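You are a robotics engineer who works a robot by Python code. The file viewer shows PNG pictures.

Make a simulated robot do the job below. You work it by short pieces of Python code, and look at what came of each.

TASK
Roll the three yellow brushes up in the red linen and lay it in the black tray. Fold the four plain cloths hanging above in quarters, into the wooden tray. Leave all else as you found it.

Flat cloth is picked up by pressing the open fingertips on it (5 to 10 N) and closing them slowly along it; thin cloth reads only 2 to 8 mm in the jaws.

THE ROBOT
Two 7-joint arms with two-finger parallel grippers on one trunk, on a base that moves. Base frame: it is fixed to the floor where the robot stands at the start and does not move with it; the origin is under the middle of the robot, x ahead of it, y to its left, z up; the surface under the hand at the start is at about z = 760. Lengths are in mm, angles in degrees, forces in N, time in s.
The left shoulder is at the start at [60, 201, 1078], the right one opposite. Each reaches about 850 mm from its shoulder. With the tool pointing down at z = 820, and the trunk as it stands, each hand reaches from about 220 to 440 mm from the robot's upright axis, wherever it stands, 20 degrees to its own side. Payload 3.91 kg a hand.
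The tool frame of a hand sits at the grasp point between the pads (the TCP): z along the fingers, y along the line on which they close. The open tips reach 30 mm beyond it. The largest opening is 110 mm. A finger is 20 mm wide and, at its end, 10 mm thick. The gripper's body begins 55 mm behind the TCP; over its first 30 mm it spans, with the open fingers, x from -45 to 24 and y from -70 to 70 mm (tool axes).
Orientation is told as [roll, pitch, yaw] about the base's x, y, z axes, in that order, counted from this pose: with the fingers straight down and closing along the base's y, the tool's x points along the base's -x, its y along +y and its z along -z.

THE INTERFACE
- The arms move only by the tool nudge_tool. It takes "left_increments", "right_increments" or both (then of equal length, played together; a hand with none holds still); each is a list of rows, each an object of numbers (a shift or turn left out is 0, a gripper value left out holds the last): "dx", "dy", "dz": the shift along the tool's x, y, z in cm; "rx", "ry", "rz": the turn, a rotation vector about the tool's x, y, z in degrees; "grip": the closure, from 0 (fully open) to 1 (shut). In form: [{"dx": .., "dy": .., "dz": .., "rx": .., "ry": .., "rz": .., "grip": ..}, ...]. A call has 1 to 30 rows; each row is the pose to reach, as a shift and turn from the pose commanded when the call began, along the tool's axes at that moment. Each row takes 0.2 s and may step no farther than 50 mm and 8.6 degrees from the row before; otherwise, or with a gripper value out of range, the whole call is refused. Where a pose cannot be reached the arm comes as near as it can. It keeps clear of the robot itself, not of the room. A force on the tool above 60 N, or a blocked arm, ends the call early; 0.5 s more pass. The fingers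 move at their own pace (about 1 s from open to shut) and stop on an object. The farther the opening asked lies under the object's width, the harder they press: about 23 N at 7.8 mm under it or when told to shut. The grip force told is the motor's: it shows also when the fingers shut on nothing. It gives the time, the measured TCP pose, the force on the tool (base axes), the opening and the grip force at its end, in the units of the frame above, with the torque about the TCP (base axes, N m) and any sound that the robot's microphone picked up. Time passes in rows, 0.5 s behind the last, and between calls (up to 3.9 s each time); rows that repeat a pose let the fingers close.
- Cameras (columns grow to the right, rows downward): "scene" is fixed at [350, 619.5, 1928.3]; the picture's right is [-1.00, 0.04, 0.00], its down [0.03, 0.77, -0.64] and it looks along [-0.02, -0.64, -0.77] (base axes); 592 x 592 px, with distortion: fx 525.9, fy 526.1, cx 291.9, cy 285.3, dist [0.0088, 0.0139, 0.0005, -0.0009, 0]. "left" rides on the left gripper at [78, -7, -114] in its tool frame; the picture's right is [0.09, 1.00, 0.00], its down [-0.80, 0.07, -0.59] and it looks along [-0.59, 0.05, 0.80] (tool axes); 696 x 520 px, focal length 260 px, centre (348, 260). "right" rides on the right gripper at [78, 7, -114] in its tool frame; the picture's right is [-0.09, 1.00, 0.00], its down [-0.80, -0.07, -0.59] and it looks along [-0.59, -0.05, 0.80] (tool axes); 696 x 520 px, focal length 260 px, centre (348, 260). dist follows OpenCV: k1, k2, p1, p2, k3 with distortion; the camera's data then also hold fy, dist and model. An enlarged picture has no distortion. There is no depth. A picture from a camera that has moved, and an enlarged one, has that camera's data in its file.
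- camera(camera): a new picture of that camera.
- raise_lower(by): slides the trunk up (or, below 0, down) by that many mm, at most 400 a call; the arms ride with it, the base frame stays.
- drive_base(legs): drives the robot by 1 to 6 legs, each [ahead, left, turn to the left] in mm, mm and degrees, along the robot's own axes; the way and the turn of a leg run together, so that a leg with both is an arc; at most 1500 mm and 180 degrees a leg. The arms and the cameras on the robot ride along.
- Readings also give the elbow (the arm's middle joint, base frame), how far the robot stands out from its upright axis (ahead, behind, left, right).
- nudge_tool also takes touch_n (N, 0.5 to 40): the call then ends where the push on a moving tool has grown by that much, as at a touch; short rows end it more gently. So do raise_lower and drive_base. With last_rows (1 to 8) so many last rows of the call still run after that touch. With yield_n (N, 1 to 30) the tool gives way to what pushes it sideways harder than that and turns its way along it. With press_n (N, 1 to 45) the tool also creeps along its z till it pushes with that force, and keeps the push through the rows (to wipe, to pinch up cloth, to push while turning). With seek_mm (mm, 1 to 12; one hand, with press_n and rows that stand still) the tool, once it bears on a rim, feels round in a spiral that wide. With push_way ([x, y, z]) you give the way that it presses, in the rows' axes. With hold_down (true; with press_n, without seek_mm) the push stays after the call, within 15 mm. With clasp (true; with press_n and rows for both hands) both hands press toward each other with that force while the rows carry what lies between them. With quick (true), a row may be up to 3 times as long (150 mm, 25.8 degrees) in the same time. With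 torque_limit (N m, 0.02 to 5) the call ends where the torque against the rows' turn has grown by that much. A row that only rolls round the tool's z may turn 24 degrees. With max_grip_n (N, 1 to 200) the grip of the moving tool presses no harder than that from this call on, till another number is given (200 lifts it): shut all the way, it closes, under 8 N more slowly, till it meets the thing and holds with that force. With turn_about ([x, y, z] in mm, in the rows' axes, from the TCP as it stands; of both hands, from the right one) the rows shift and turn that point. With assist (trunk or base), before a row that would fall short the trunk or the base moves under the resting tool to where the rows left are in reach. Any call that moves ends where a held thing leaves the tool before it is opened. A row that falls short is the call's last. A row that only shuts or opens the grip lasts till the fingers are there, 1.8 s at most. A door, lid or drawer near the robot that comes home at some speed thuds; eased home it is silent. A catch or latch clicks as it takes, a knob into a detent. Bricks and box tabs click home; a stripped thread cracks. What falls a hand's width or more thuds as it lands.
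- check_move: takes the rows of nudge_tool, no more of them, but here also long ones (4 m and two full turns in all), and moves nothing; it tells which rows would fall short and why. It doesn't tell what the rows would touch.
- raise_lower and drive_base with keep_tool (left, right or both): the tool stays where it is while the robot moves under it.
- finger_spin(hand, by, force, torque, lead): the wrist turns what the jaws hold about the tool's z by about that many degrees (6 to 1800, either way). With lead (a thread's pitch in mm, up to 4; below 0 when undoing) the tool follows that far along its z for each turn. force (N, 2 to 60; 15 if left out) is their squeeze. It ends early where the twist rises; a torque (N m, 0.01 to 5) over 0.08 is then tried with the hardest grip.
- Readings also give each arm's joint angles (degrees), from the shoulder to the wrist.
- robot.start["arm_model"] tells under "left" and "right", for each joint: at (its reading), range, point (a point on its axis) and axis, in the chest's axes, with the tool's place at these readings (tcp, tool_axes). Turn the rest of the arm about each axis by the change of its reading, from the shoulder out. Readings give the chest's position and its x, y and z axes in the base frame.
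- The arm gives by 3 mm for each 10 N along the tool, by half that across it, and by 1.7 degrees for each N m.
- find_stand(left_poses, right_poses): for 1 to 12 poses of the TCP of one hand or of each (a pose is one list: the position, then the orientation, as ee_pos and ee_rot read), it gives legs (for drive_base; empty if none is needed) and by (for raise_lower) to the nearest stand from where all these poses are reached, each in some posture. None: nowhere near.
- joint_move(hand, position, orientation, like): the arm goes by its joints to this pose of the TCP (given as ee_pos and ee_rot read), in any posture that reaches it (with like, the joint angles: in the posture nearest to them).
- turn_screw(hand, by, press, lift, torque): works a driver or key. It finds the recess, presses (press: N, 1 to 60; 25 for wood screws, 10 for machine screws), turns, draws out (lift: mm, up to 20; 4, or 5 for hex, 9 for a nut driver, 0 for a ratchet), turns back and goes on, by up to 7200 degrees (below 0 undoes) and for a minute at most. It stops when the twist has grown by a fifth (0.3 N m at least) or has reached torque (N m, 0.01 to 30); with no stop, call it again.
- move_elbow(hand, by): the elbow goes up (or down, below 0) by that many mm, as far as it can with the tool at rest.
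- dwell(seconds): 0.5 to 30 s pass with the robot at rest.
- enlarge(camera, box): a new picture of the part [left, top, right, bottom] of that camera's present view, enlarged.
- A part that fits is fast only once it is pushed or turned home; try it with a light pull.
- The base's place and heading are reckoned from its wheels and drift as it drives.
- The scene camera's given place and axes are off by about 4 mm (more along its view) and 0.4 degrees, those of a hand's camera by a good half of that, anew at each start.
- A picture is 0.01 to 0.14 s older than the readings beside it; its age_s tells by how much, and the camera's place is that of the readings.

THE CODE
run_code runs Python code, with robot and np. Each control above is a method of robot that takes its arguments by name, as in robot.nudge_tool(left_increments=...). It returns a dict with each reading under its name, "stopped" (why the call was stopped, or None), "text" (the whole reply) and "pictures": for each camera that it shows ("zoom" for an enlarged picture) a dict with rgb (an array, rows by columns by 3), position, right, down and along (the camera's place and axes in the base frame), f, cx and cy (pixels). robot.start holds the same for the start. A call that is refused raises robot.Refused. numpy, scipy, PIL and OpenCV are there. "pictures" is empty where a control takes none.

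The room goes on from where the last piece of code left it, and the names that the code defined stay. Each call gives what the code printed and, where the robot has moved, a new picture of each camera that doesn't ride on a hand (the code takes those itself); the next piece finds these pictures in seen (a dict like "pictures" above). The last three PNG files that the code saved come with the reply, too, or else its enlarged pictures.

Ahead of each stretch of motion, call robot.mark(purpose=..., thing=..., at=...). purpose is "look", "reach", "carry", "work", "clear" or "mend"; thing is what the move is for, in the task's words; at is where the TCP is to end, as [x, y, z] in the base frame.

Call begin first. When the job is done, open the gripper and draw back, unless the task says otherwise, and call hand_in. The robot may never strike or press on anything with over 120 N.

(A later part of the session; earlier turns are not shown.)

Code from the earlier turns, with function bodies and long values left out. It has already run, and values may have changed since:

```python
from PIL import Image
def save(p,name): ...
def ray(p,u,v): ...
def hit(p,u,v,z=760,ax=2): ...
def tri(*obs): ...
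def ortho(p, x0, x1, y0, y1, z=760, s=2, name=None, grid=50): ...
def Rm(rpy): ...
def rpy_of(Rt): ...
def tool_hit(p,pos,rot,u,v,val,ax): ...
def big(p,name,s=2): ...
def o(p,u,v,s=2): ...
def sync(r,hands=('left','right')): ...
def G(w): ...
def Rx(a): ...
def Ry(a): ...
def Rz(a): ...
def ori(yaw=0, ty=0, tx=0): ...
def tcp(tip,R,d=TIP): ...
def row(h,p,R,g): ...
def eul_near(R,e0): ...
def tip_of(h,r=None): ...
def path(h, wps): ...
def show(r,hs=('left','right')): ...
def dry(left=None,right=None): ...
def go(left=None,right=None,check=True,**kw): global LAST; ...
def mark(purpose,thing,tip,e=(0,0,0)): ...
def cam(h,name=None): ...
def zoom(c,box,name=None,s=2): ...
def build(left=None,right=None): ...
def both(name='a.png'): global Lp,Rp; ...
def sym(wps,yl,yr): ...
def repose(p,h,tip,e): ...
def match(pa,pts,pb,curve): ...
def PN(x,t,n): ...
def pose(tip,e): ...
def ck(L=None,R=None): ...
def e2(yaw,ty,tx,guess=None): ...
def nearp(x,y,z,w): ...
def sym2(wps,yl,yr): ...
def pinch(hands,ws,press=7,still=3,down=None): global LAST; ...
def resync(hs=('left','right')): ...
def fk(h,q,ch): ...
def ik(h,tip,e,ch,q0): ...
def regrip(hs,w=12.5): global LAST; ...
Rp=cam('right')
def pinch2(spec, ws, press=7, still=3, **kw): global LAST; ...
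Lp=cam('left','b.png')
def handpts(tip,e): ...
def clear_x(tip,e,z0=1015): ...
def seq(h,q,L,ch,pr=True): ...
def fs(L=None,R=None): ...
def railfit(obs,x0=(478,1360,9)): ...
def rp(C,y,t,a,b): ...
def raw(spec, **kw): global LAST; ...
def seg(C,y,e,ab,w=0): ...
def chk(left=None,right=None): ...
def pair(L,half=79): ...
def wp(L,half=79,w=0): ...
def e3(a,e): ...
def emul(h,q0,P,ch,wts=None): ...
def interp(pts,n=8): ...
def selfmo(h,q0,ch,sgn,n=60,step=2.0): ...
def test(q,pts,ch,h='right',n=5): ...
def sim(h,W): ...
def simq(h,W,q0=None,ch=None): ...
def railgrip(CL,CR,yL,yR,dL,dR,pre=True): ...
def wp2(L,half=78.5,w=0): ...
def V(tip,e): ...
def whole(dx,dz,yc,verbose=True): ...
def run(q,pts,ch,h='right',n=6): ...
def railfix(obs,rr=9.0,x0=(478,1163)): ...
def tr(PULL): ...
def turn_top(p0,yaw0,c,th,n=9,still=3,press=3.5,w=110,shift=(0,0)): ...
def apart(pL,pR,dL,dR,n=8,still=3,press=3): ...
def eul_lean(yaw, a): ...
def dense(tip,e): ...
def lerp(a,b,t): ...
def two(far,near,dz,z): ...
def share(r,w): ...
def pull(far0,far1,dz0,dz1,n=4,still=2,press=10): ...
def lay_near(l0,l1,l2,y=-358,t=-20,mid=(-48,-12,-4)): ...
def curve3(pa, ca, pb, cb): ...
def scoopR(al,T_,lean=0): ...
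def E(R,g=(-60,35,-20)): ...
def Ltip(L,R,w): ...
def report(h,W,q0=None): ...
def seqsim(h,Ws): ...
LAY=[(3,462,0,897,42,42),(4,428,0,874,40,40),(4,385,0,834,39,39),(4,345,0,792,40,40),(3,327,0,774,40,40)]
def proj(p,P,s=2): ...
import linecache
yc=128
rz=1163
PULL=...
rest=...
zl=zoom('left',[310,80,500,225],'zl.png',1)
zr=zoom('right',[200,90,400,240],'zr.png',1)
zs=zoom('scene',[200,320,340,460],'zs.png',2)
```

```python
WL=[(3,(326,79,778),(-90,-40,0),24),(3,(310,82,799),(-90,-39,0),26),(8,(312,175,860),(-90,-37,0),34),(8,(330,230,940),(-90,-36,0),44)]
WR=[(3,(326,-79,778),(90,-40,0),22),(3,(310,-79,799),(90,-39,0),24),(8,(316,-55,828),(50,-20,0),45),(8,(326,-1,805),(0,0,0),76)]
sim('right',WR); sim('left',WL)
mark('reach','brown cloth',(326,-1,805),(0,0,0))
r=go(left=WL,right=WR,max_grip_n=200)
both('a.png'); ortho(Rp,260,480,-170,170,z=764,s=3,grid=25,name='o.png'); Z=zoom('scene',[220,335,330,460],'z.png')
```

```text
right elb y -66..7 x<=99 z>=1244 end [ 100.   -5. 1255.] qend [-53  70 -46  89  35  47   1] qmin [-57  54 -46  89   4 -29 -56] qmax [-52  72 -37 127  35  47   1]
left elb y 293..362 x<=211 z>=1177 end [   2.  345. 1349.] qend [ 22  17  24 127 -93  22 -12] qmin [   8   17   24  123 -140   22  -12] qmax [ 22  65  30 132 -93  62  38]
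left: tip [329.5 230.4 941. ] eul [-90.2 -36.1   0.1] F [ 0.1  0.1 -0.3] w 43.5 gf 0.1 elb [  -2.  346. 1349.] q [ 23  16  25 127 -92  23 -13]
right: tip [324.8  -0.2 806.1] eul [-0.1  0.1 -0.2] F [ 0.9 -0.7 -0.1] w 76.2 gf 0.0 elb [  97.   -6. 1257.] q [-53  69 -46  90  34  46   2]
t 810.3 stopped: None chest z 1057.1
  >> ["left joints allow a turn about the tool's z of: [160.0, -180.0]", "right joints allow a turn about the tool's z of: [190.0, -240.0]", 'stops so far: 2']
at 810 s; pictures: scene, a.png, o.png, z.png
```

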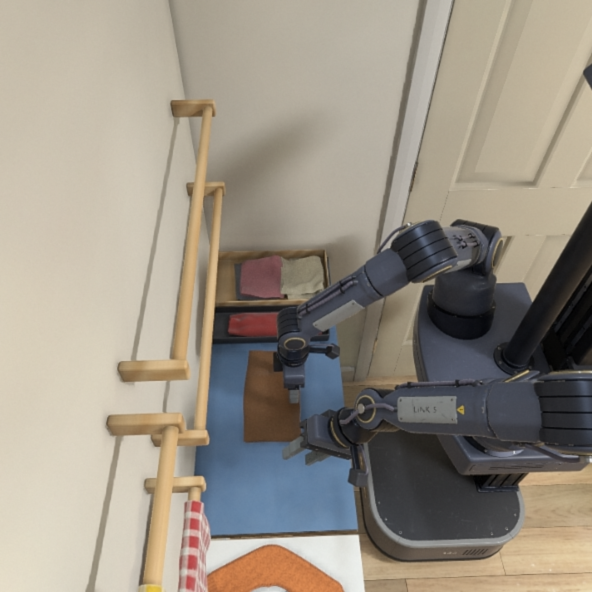

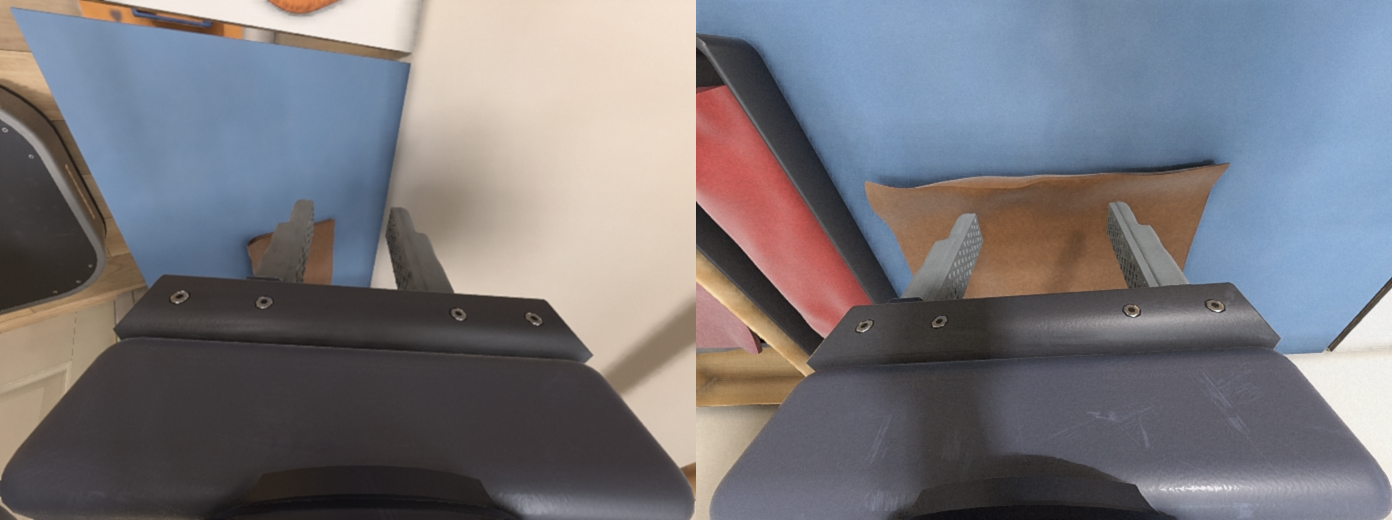

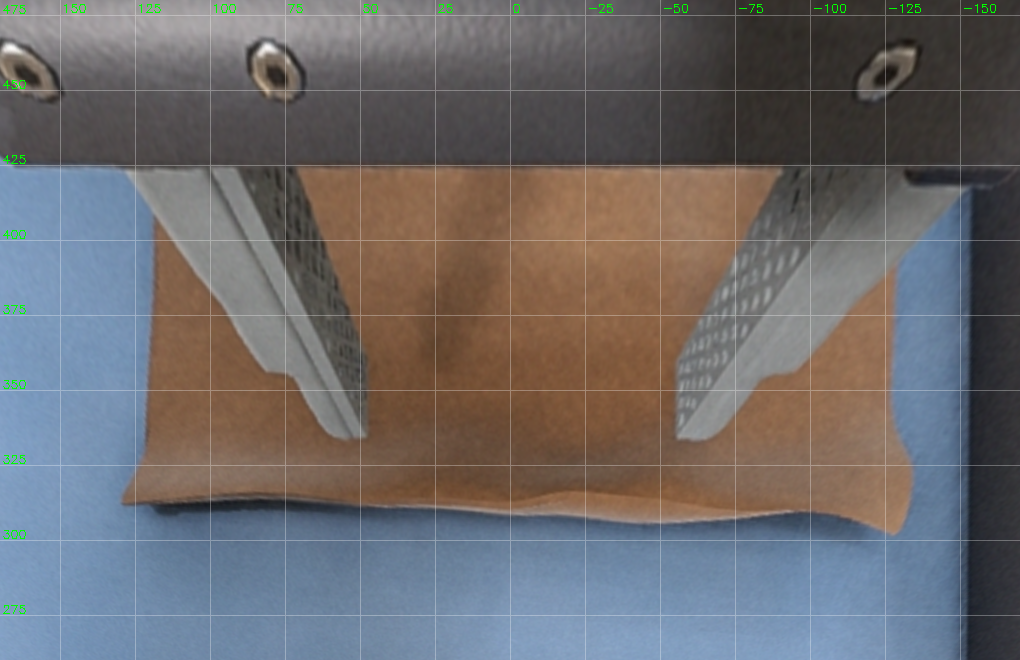

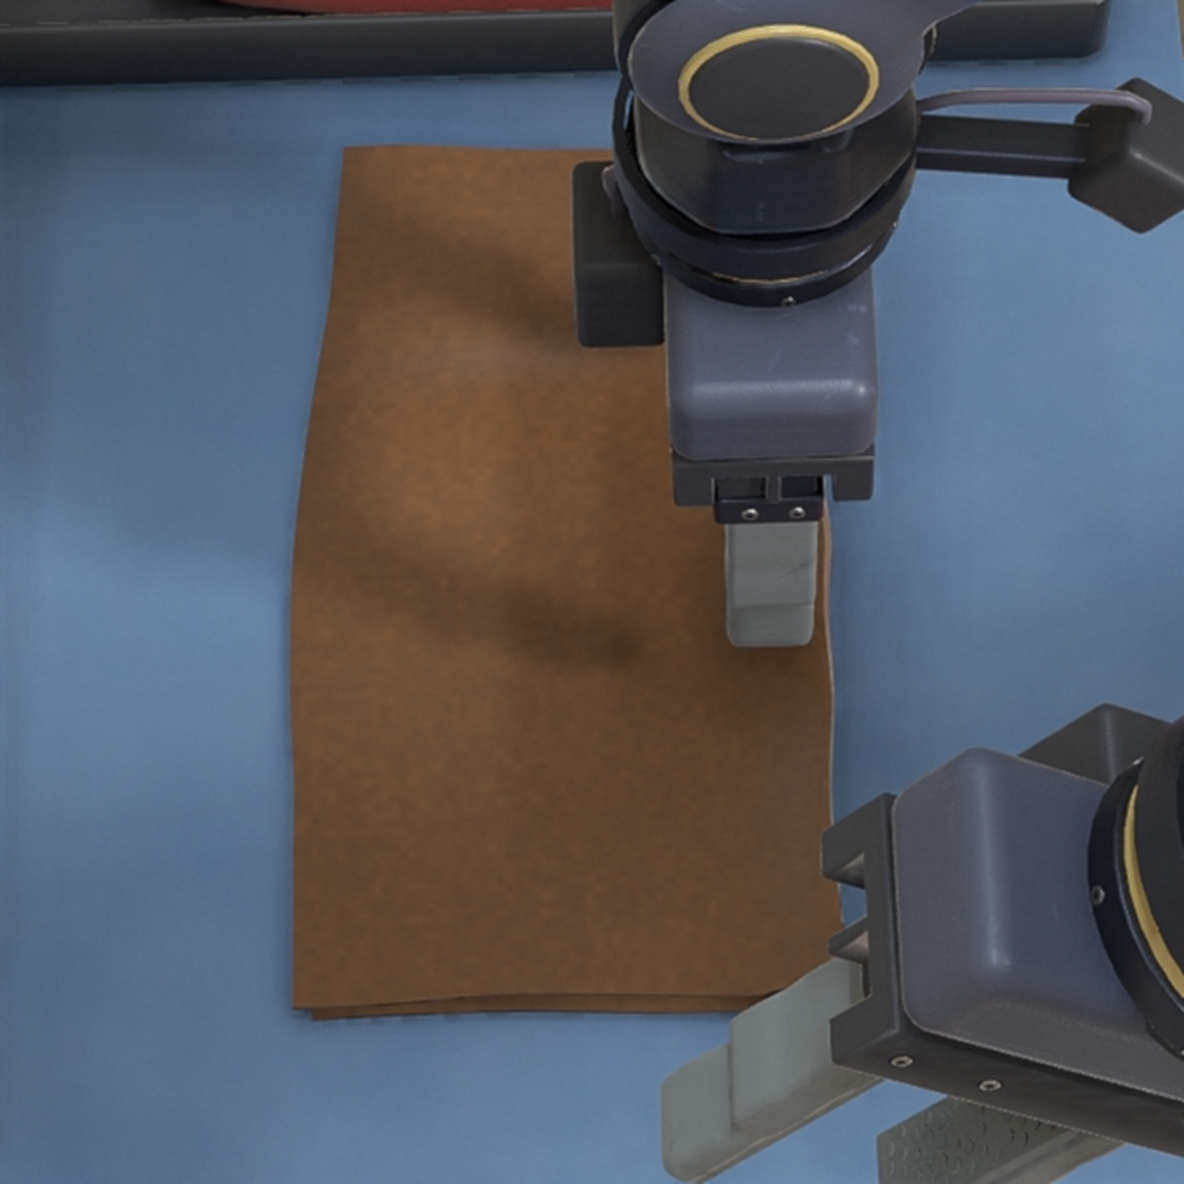

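```python
for u,v in [(344,147),(570,150),(293,1007),(313,1020),(570,995),(570,1010),(290,600),(828,600),(832,750)]: print((u,v),hit(*o(Z,u,v),763).round(1))
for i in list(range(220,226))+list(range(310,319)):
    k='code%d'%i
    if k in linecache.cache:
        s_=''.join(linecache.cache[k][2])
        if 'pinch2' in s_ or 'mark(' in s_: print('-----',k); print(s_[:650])
zr=zoom('right',[150,140,560,300],'zr.png')
```

```text
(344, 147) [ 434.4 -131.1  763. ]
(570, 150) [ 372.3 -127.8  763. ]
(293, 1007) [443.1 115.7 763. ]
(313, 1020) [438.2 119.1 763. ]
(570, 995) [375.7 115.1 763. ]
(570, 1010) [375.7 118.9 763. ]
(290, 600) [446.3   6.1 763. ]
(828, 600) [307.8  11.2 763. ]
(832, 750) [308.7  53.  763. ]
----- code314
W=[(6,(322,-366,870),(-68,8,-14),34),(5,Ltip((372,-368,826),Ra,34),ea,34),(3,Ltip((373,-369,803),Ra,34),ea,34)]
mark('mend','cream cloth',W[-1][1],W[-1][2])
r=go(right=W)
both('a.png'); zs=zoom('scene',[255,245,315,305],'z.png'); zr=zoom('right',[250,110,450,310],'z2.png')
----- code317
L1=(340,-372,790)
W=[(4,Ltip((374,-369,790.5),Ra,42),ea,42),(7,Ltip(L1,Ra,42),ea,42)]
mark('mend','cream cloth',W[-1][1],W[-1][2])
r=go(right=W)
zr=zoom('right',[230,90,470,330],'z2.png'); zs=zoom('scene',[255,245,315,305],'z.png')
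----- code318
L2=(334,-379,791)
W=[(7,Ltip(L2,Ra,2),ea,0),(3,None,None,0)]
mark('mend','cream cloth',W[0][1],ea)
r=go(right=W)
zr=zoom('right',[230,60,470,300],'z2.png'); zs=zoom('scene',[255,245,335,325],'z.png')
at 810 s; pictures: zr.png
```

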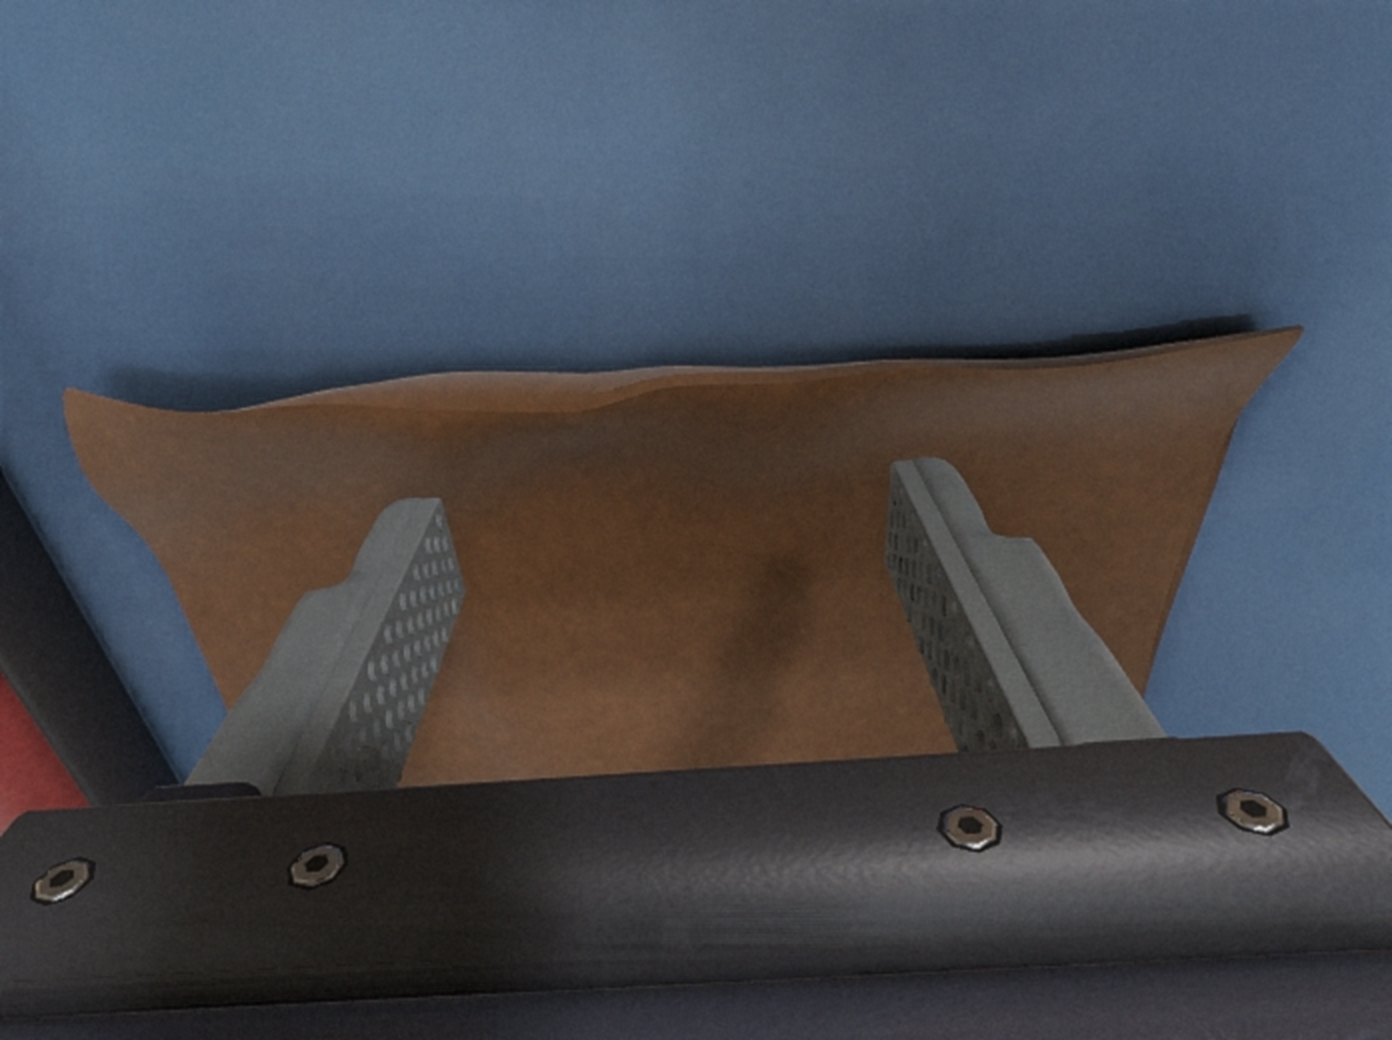

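```python
e0=(-1.5,0,0)
mark('work','brown cloth',(322,0,763),e0)
r=go(right=[(4,(322,0,768),e0,76)])
r=pinch2({'right':(0,0,0)},[70,63,56,49,42,36,30,30],press=7,still=3,max_grip_n=200)
zr0=zoom('right',[180,120,540,300],'zr0.png',1); Z=zoom('scene',[220,335,330,460],'z.png')
```

```text
right: tip [320.7   0.7 769.2] eul [-1.4  0.3 -0.1] F [ 0.8 -0.5  0.1] w 76.2 gf 0.1 elb [ 111.   -1. 1237.] q [-51  73 -43  89  36  42   2]
t 811.5 stopped: None chest z 1057.2
  >> ["right joints allow a turn about the tool's z of: [190.0, -240.0]", 'stops so far: 2']
right: tip [321.7   1.5 762.4] eul [-1.3 -0.2 -0. ] F [ 0.4 -0.6  7.4] w 29.2 gf 2.1 elb [ 114.   -1. 1233.] q [-51  74 -42  89  37  41   2]
t 814.8 stopped: None chest z 1057.2
  >> ['left_mean force: [0.01, 0.05, -0.31]', 'right_mean force: [0.59, -0.36, 5.25]', "right joints allow a turn about the tool's z of: [190.0, -240.0]", 'stops so far: 2']
at 815 s; pictures: scene, zr0.png, z.png
```

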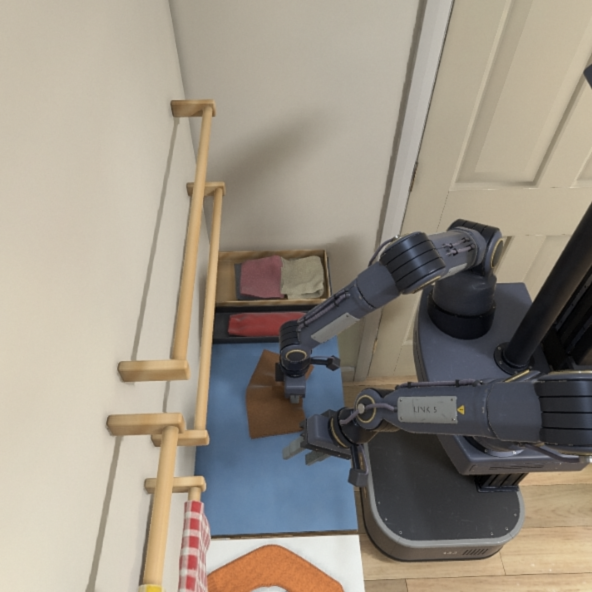

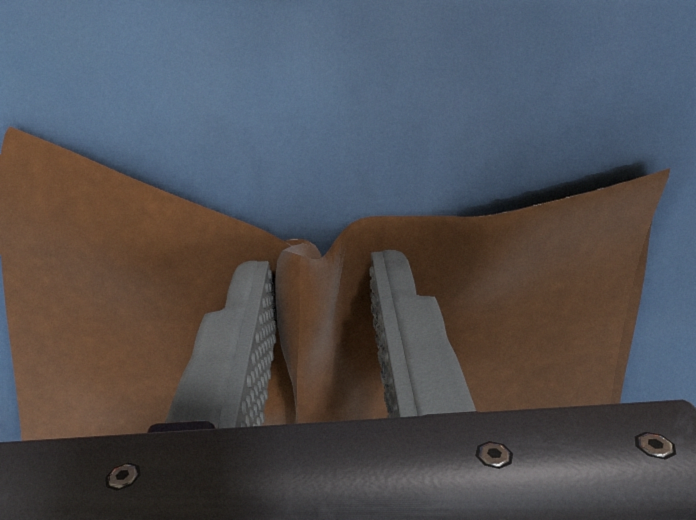

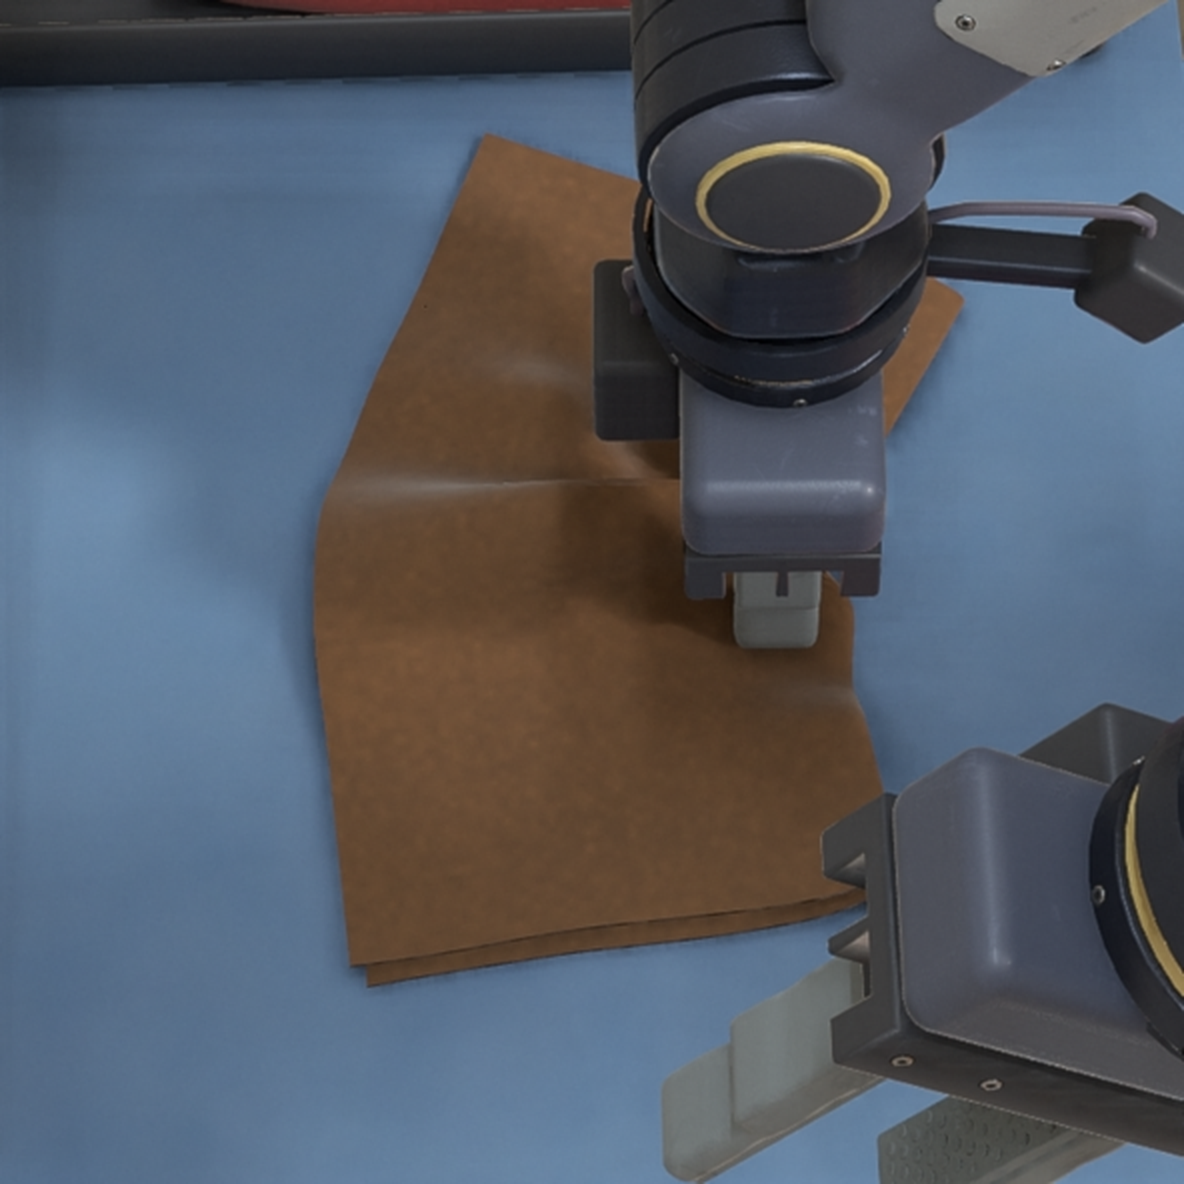

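```python
mark('reach','brown cloth',(364,-5,790),(-7,0,0))
r=go(right=[(2,(322,1,775),e0,34),(2,(327,0,792),(-3,0,0),46),(4,(364,-5,790),(-7,0,0),52)])
both('a.png'); Z=zoom('scene',[220,335,330,460],'z.png')
Image.fromarray(np.hstack([ortho(Rp,250,470,-150,150,763,2.3,grid=25),ortho(Z,250,470,-150,150,763,2.3,grid=25)])).save('o.png')
```

```text
right: tip [363.3  -5.9 789.1] eul [-7.1  0.3 -0.1] F [ 0.9 -0.3  0. ] w 51.7 gf 0.1 elb [ 126.  -10. 1229.] q [-48  74 -46  81  35  49   8]
t 816.8 stopped: None chest z 1057.1
  >> ["right joints allow a turn about the tool's z of: [180.0, -240.0]", 'stops so far: 2']
at 817 s; pictures: scene, a.png, z.png, o.png
```

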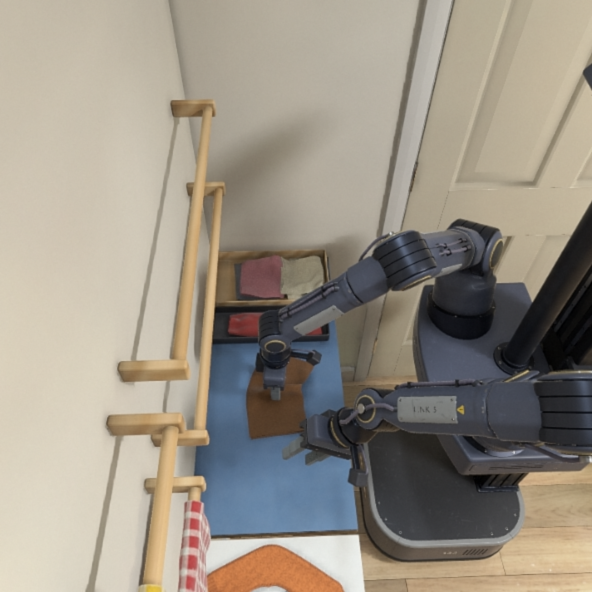

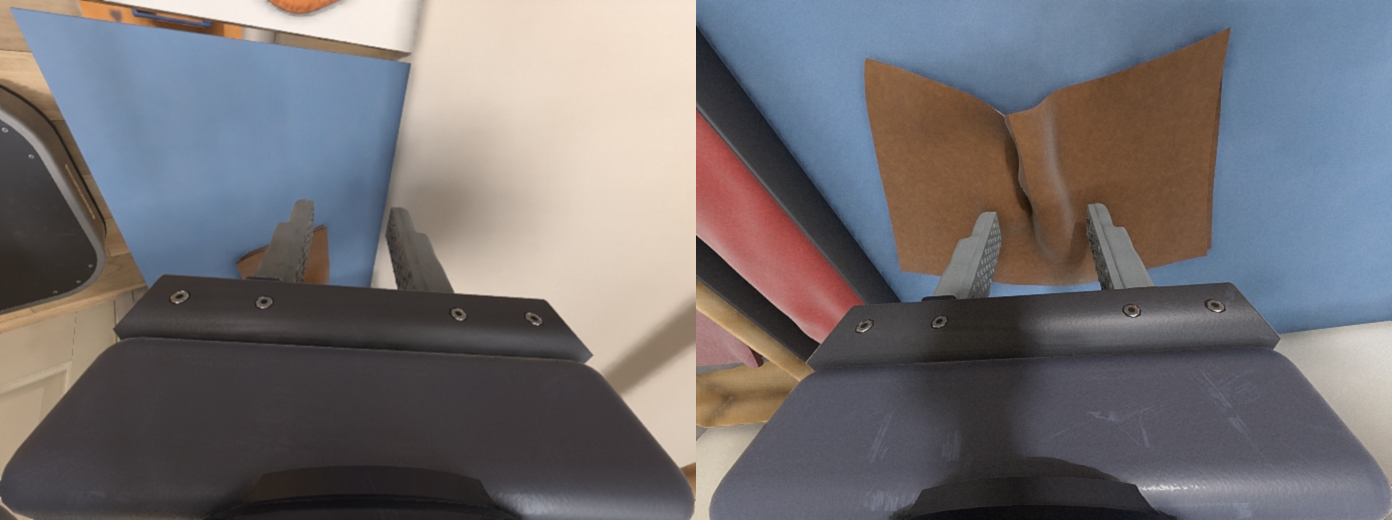

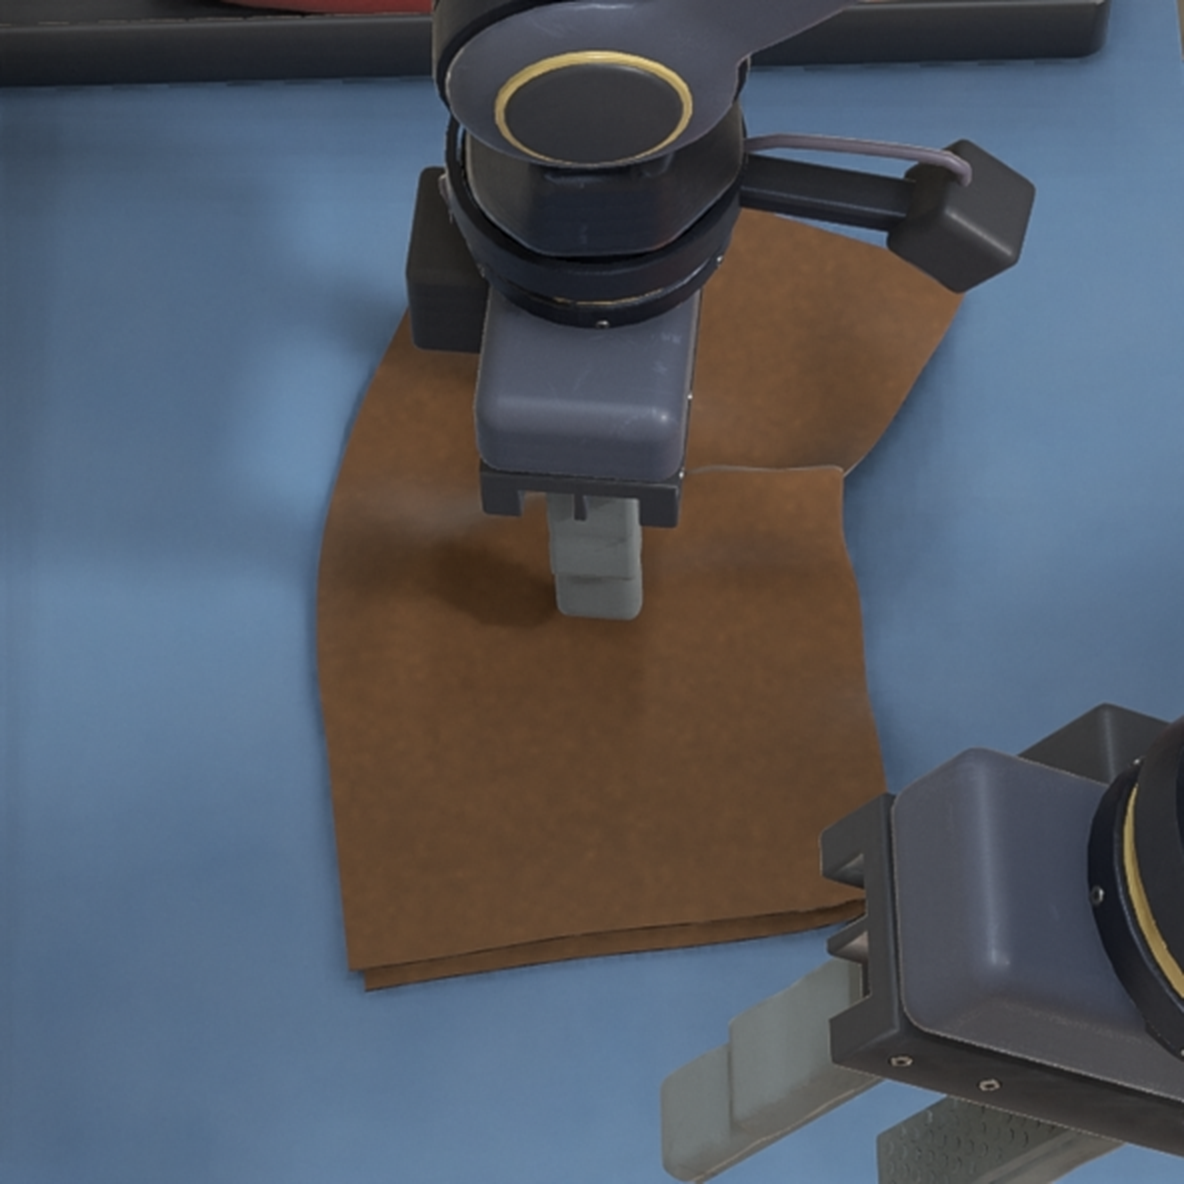

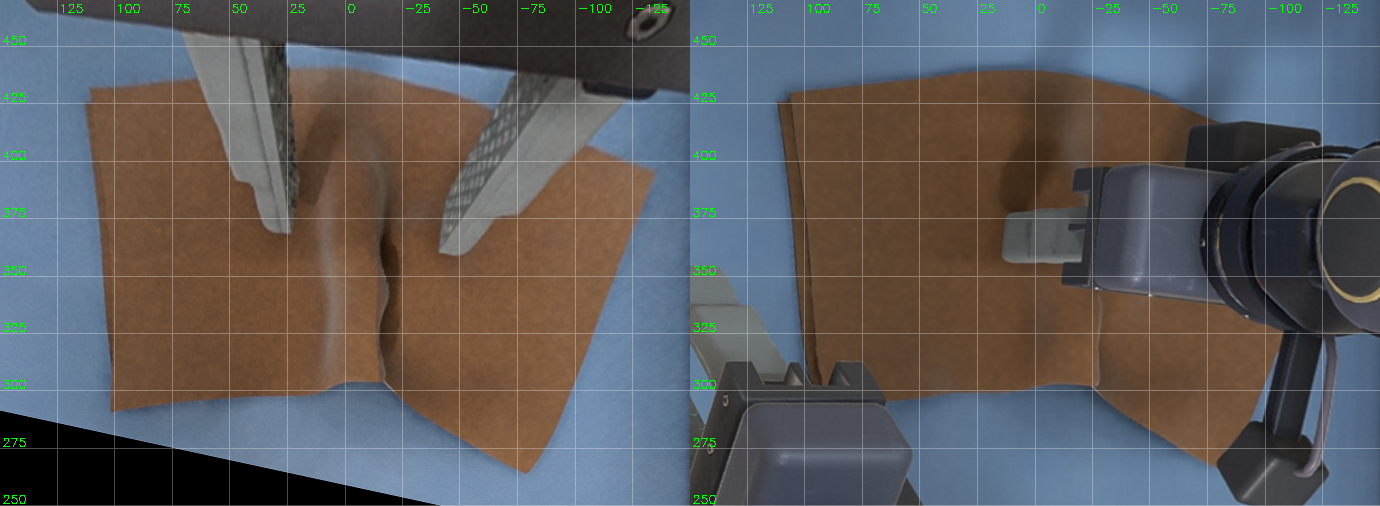

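```python
zr=zoom('right',[250,80,450,290],'zr.png'); Z2=zoom('scene',[275,365,315,405],'z.png')
ortho(Rp,290,450,-60,60,775,7,name='o.png',grid=10);
```

```text
at 817 s; pictures: zr.png, z.png, o.png
```

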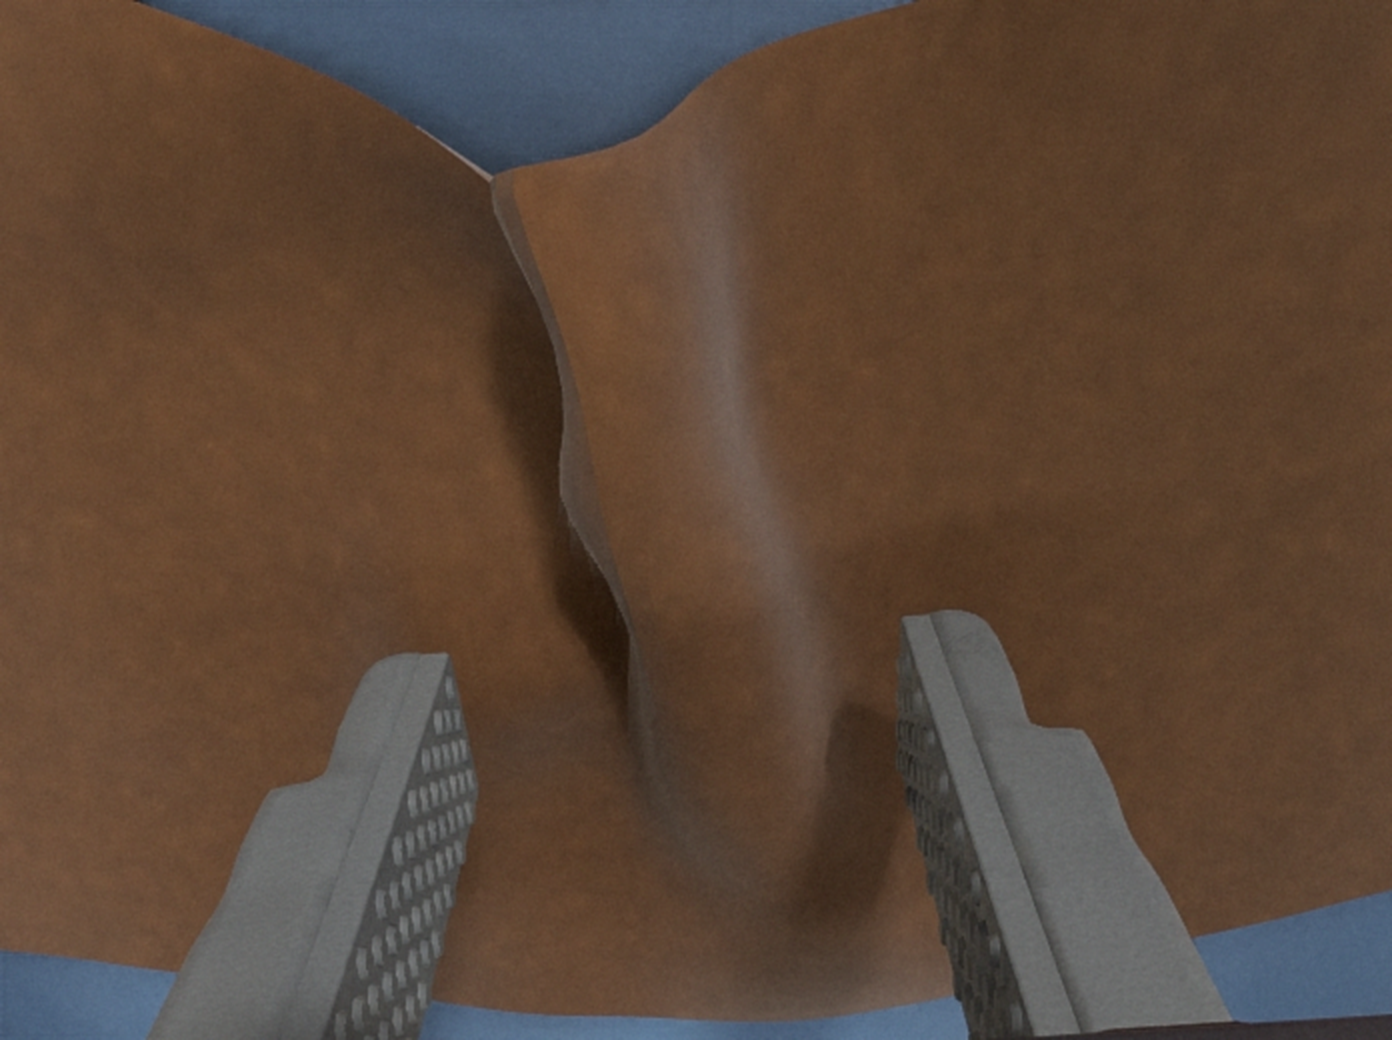

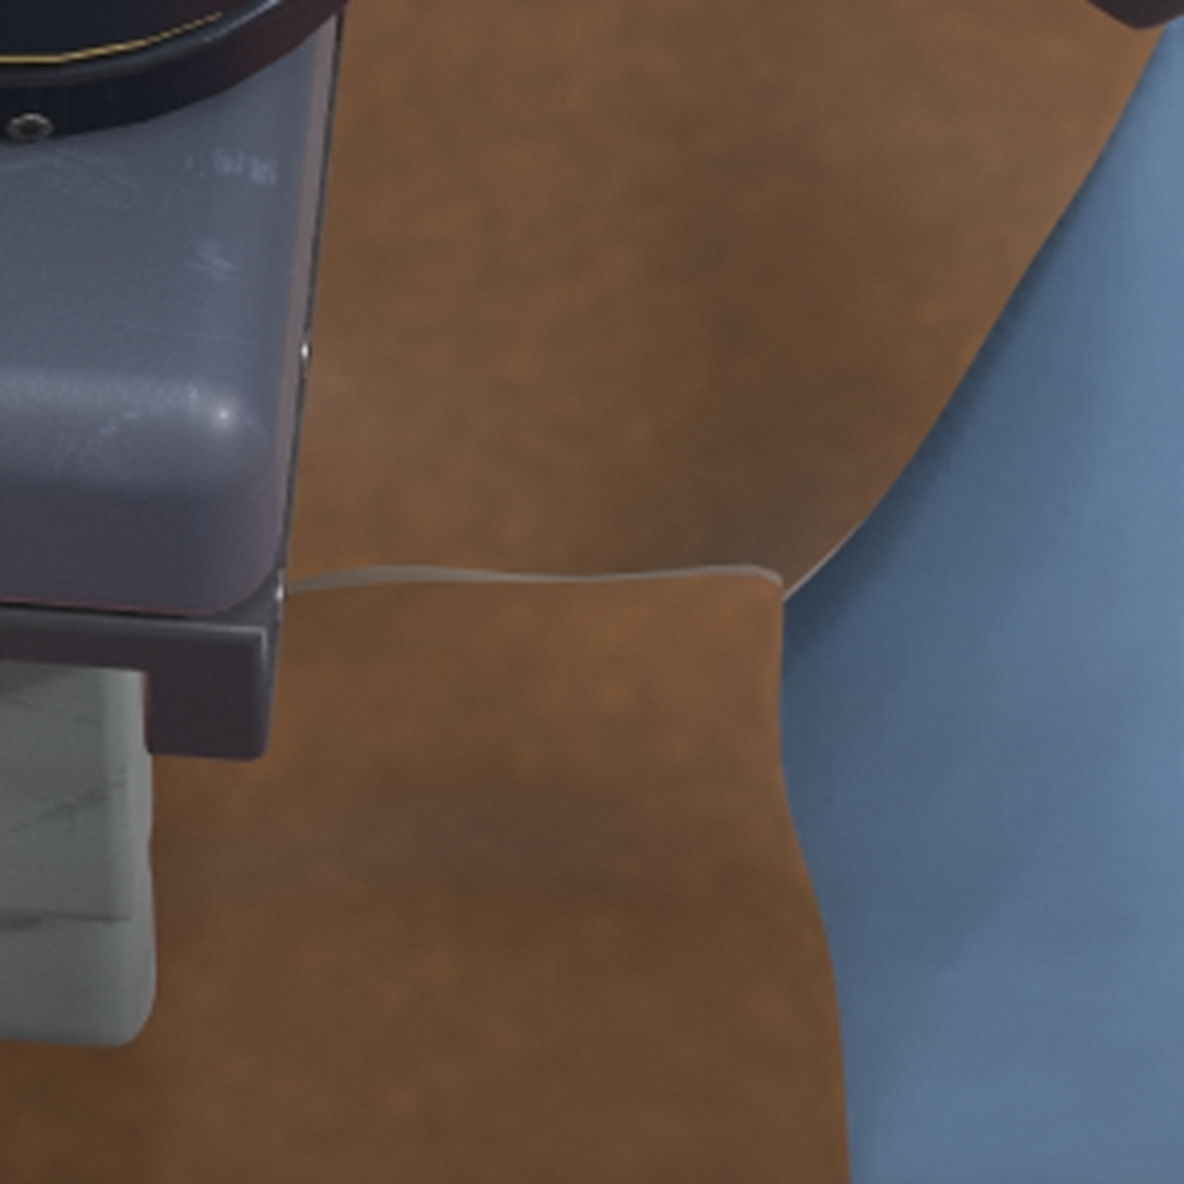

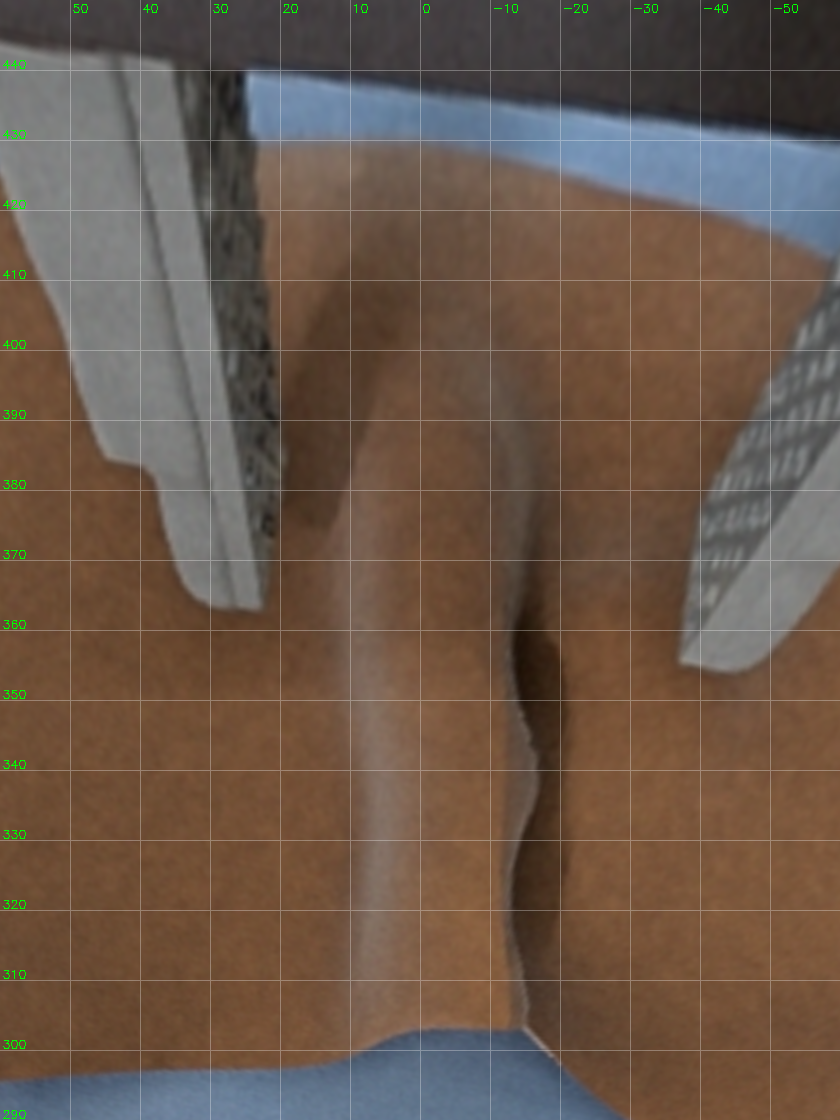

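```python
e1=(-9,0,0)
mark('reach','brown cloth',(364,-2,763),e1)
r=go(right=[(3,(364,-2,774),e1,40),(3,(364,-2,766.5),e1,32)])
r=pinch2({'right':(0,0,0)},[26,20,14,8,0,0,0],press=6,still=2,max_grip_n=200)
both('a.png'); Z=zoom('scene',[220,335,330,460],'z.png')
Image.fromarray(np.hstack([ortho(Rp,250,470,-150,150,763,2.3,grid=25),ortho(Z,250,470,-150,150,763,2.3,grid=25)])).save('o.png')
```

```text
right: tip [363.2  -2.8 766.8] eul [-9.   0.4 -0.1] F [ 0.8 -0.6  0.1] w 31.6 gf 0.1 elb [ 134.    -5.9 1214. ] q [-47  76 -44  80  36  48  10]
t 818.2 stopped: None chest z 1057.1
  >> ["right joints allow a turn about the tool's z of: [180.0, -240.0]", 'stops so far: 2']
right: tip [363.7  -2.3 762.4] eul [-9.   0.4  0.1] F [ 0.1 -0.7  7.9] w 11.9 gf 22.2 elb [ 136.   -7. 1212.] q [-46  77 -44  79  36  47  10]
t 820.8 stopped: None chest z 1057.2
  >> ['left_mean force: [0.06, 0.04, -0.21]', 'right_mean force: [0.51, -0.47, 4.72]', "right joints allow a turn about the tool's z of: [180.0, -240.0]", 'stops so far: 2']
at 821 s; pictures: scene, a.png, z.png, o.png
```

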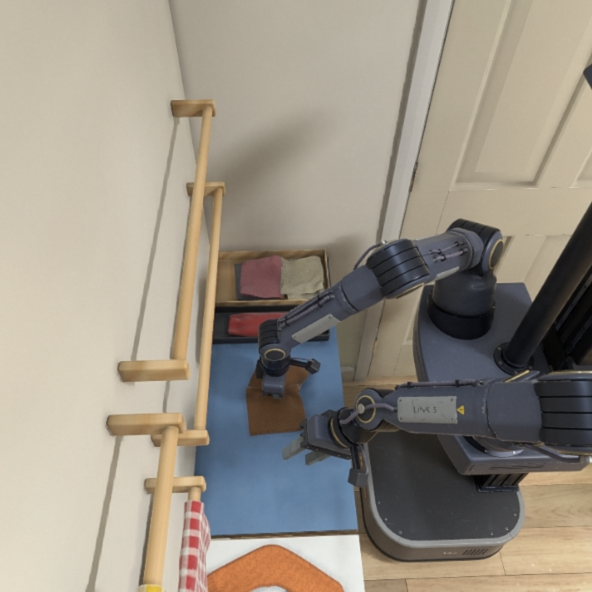

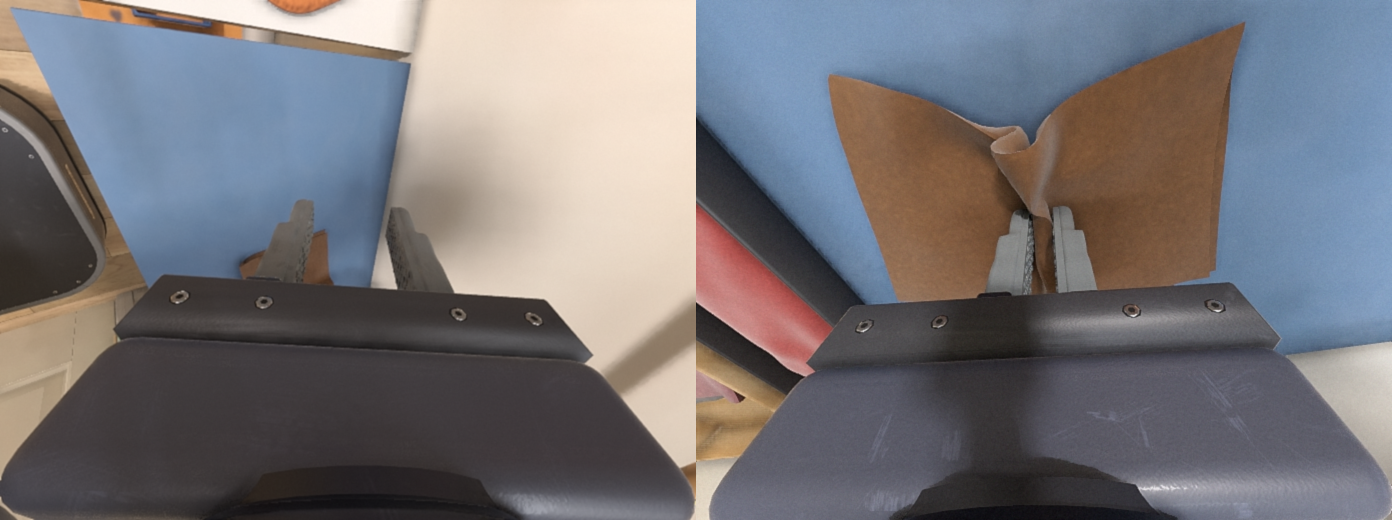

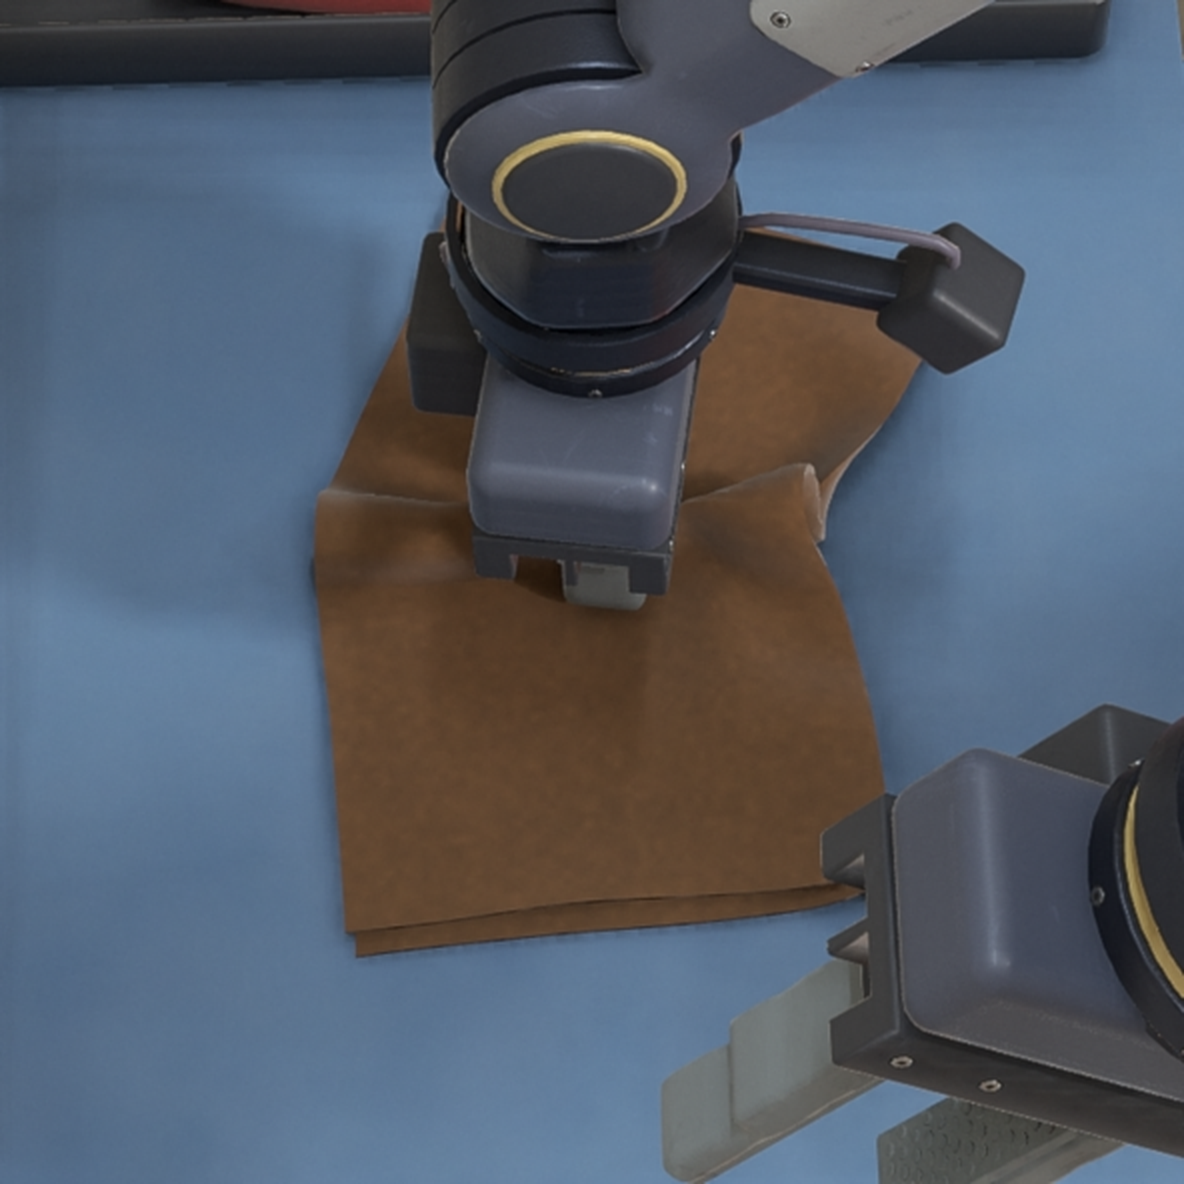

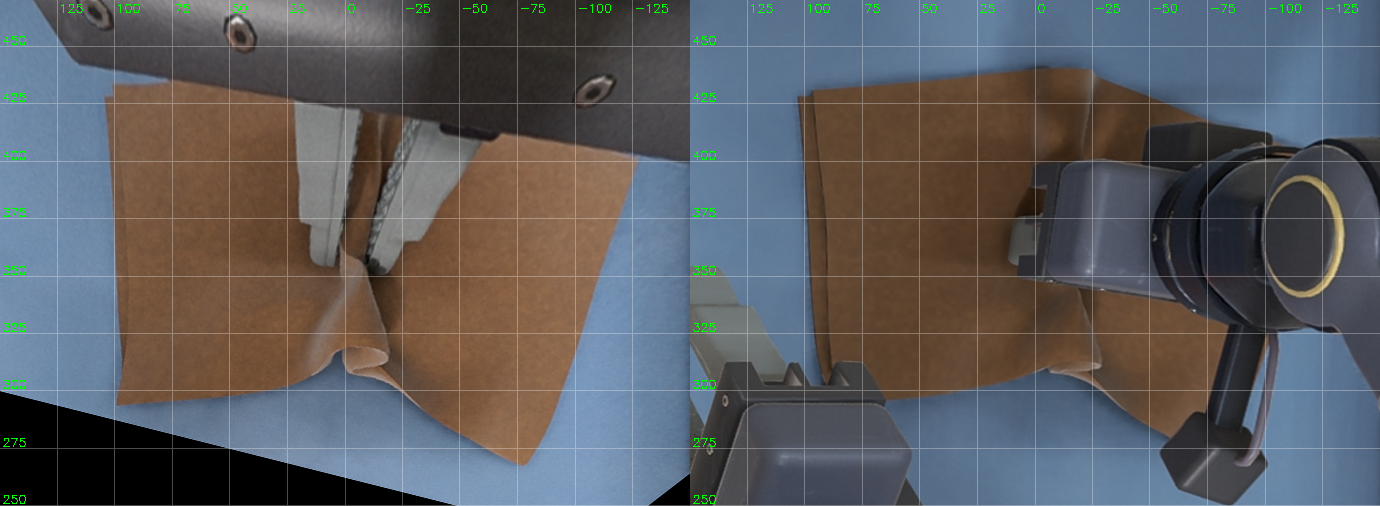

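```python
zr=zoom('right',[260,110,440,300],'zr.png')
```

```text
at 821 s; pictures: zr.png
```

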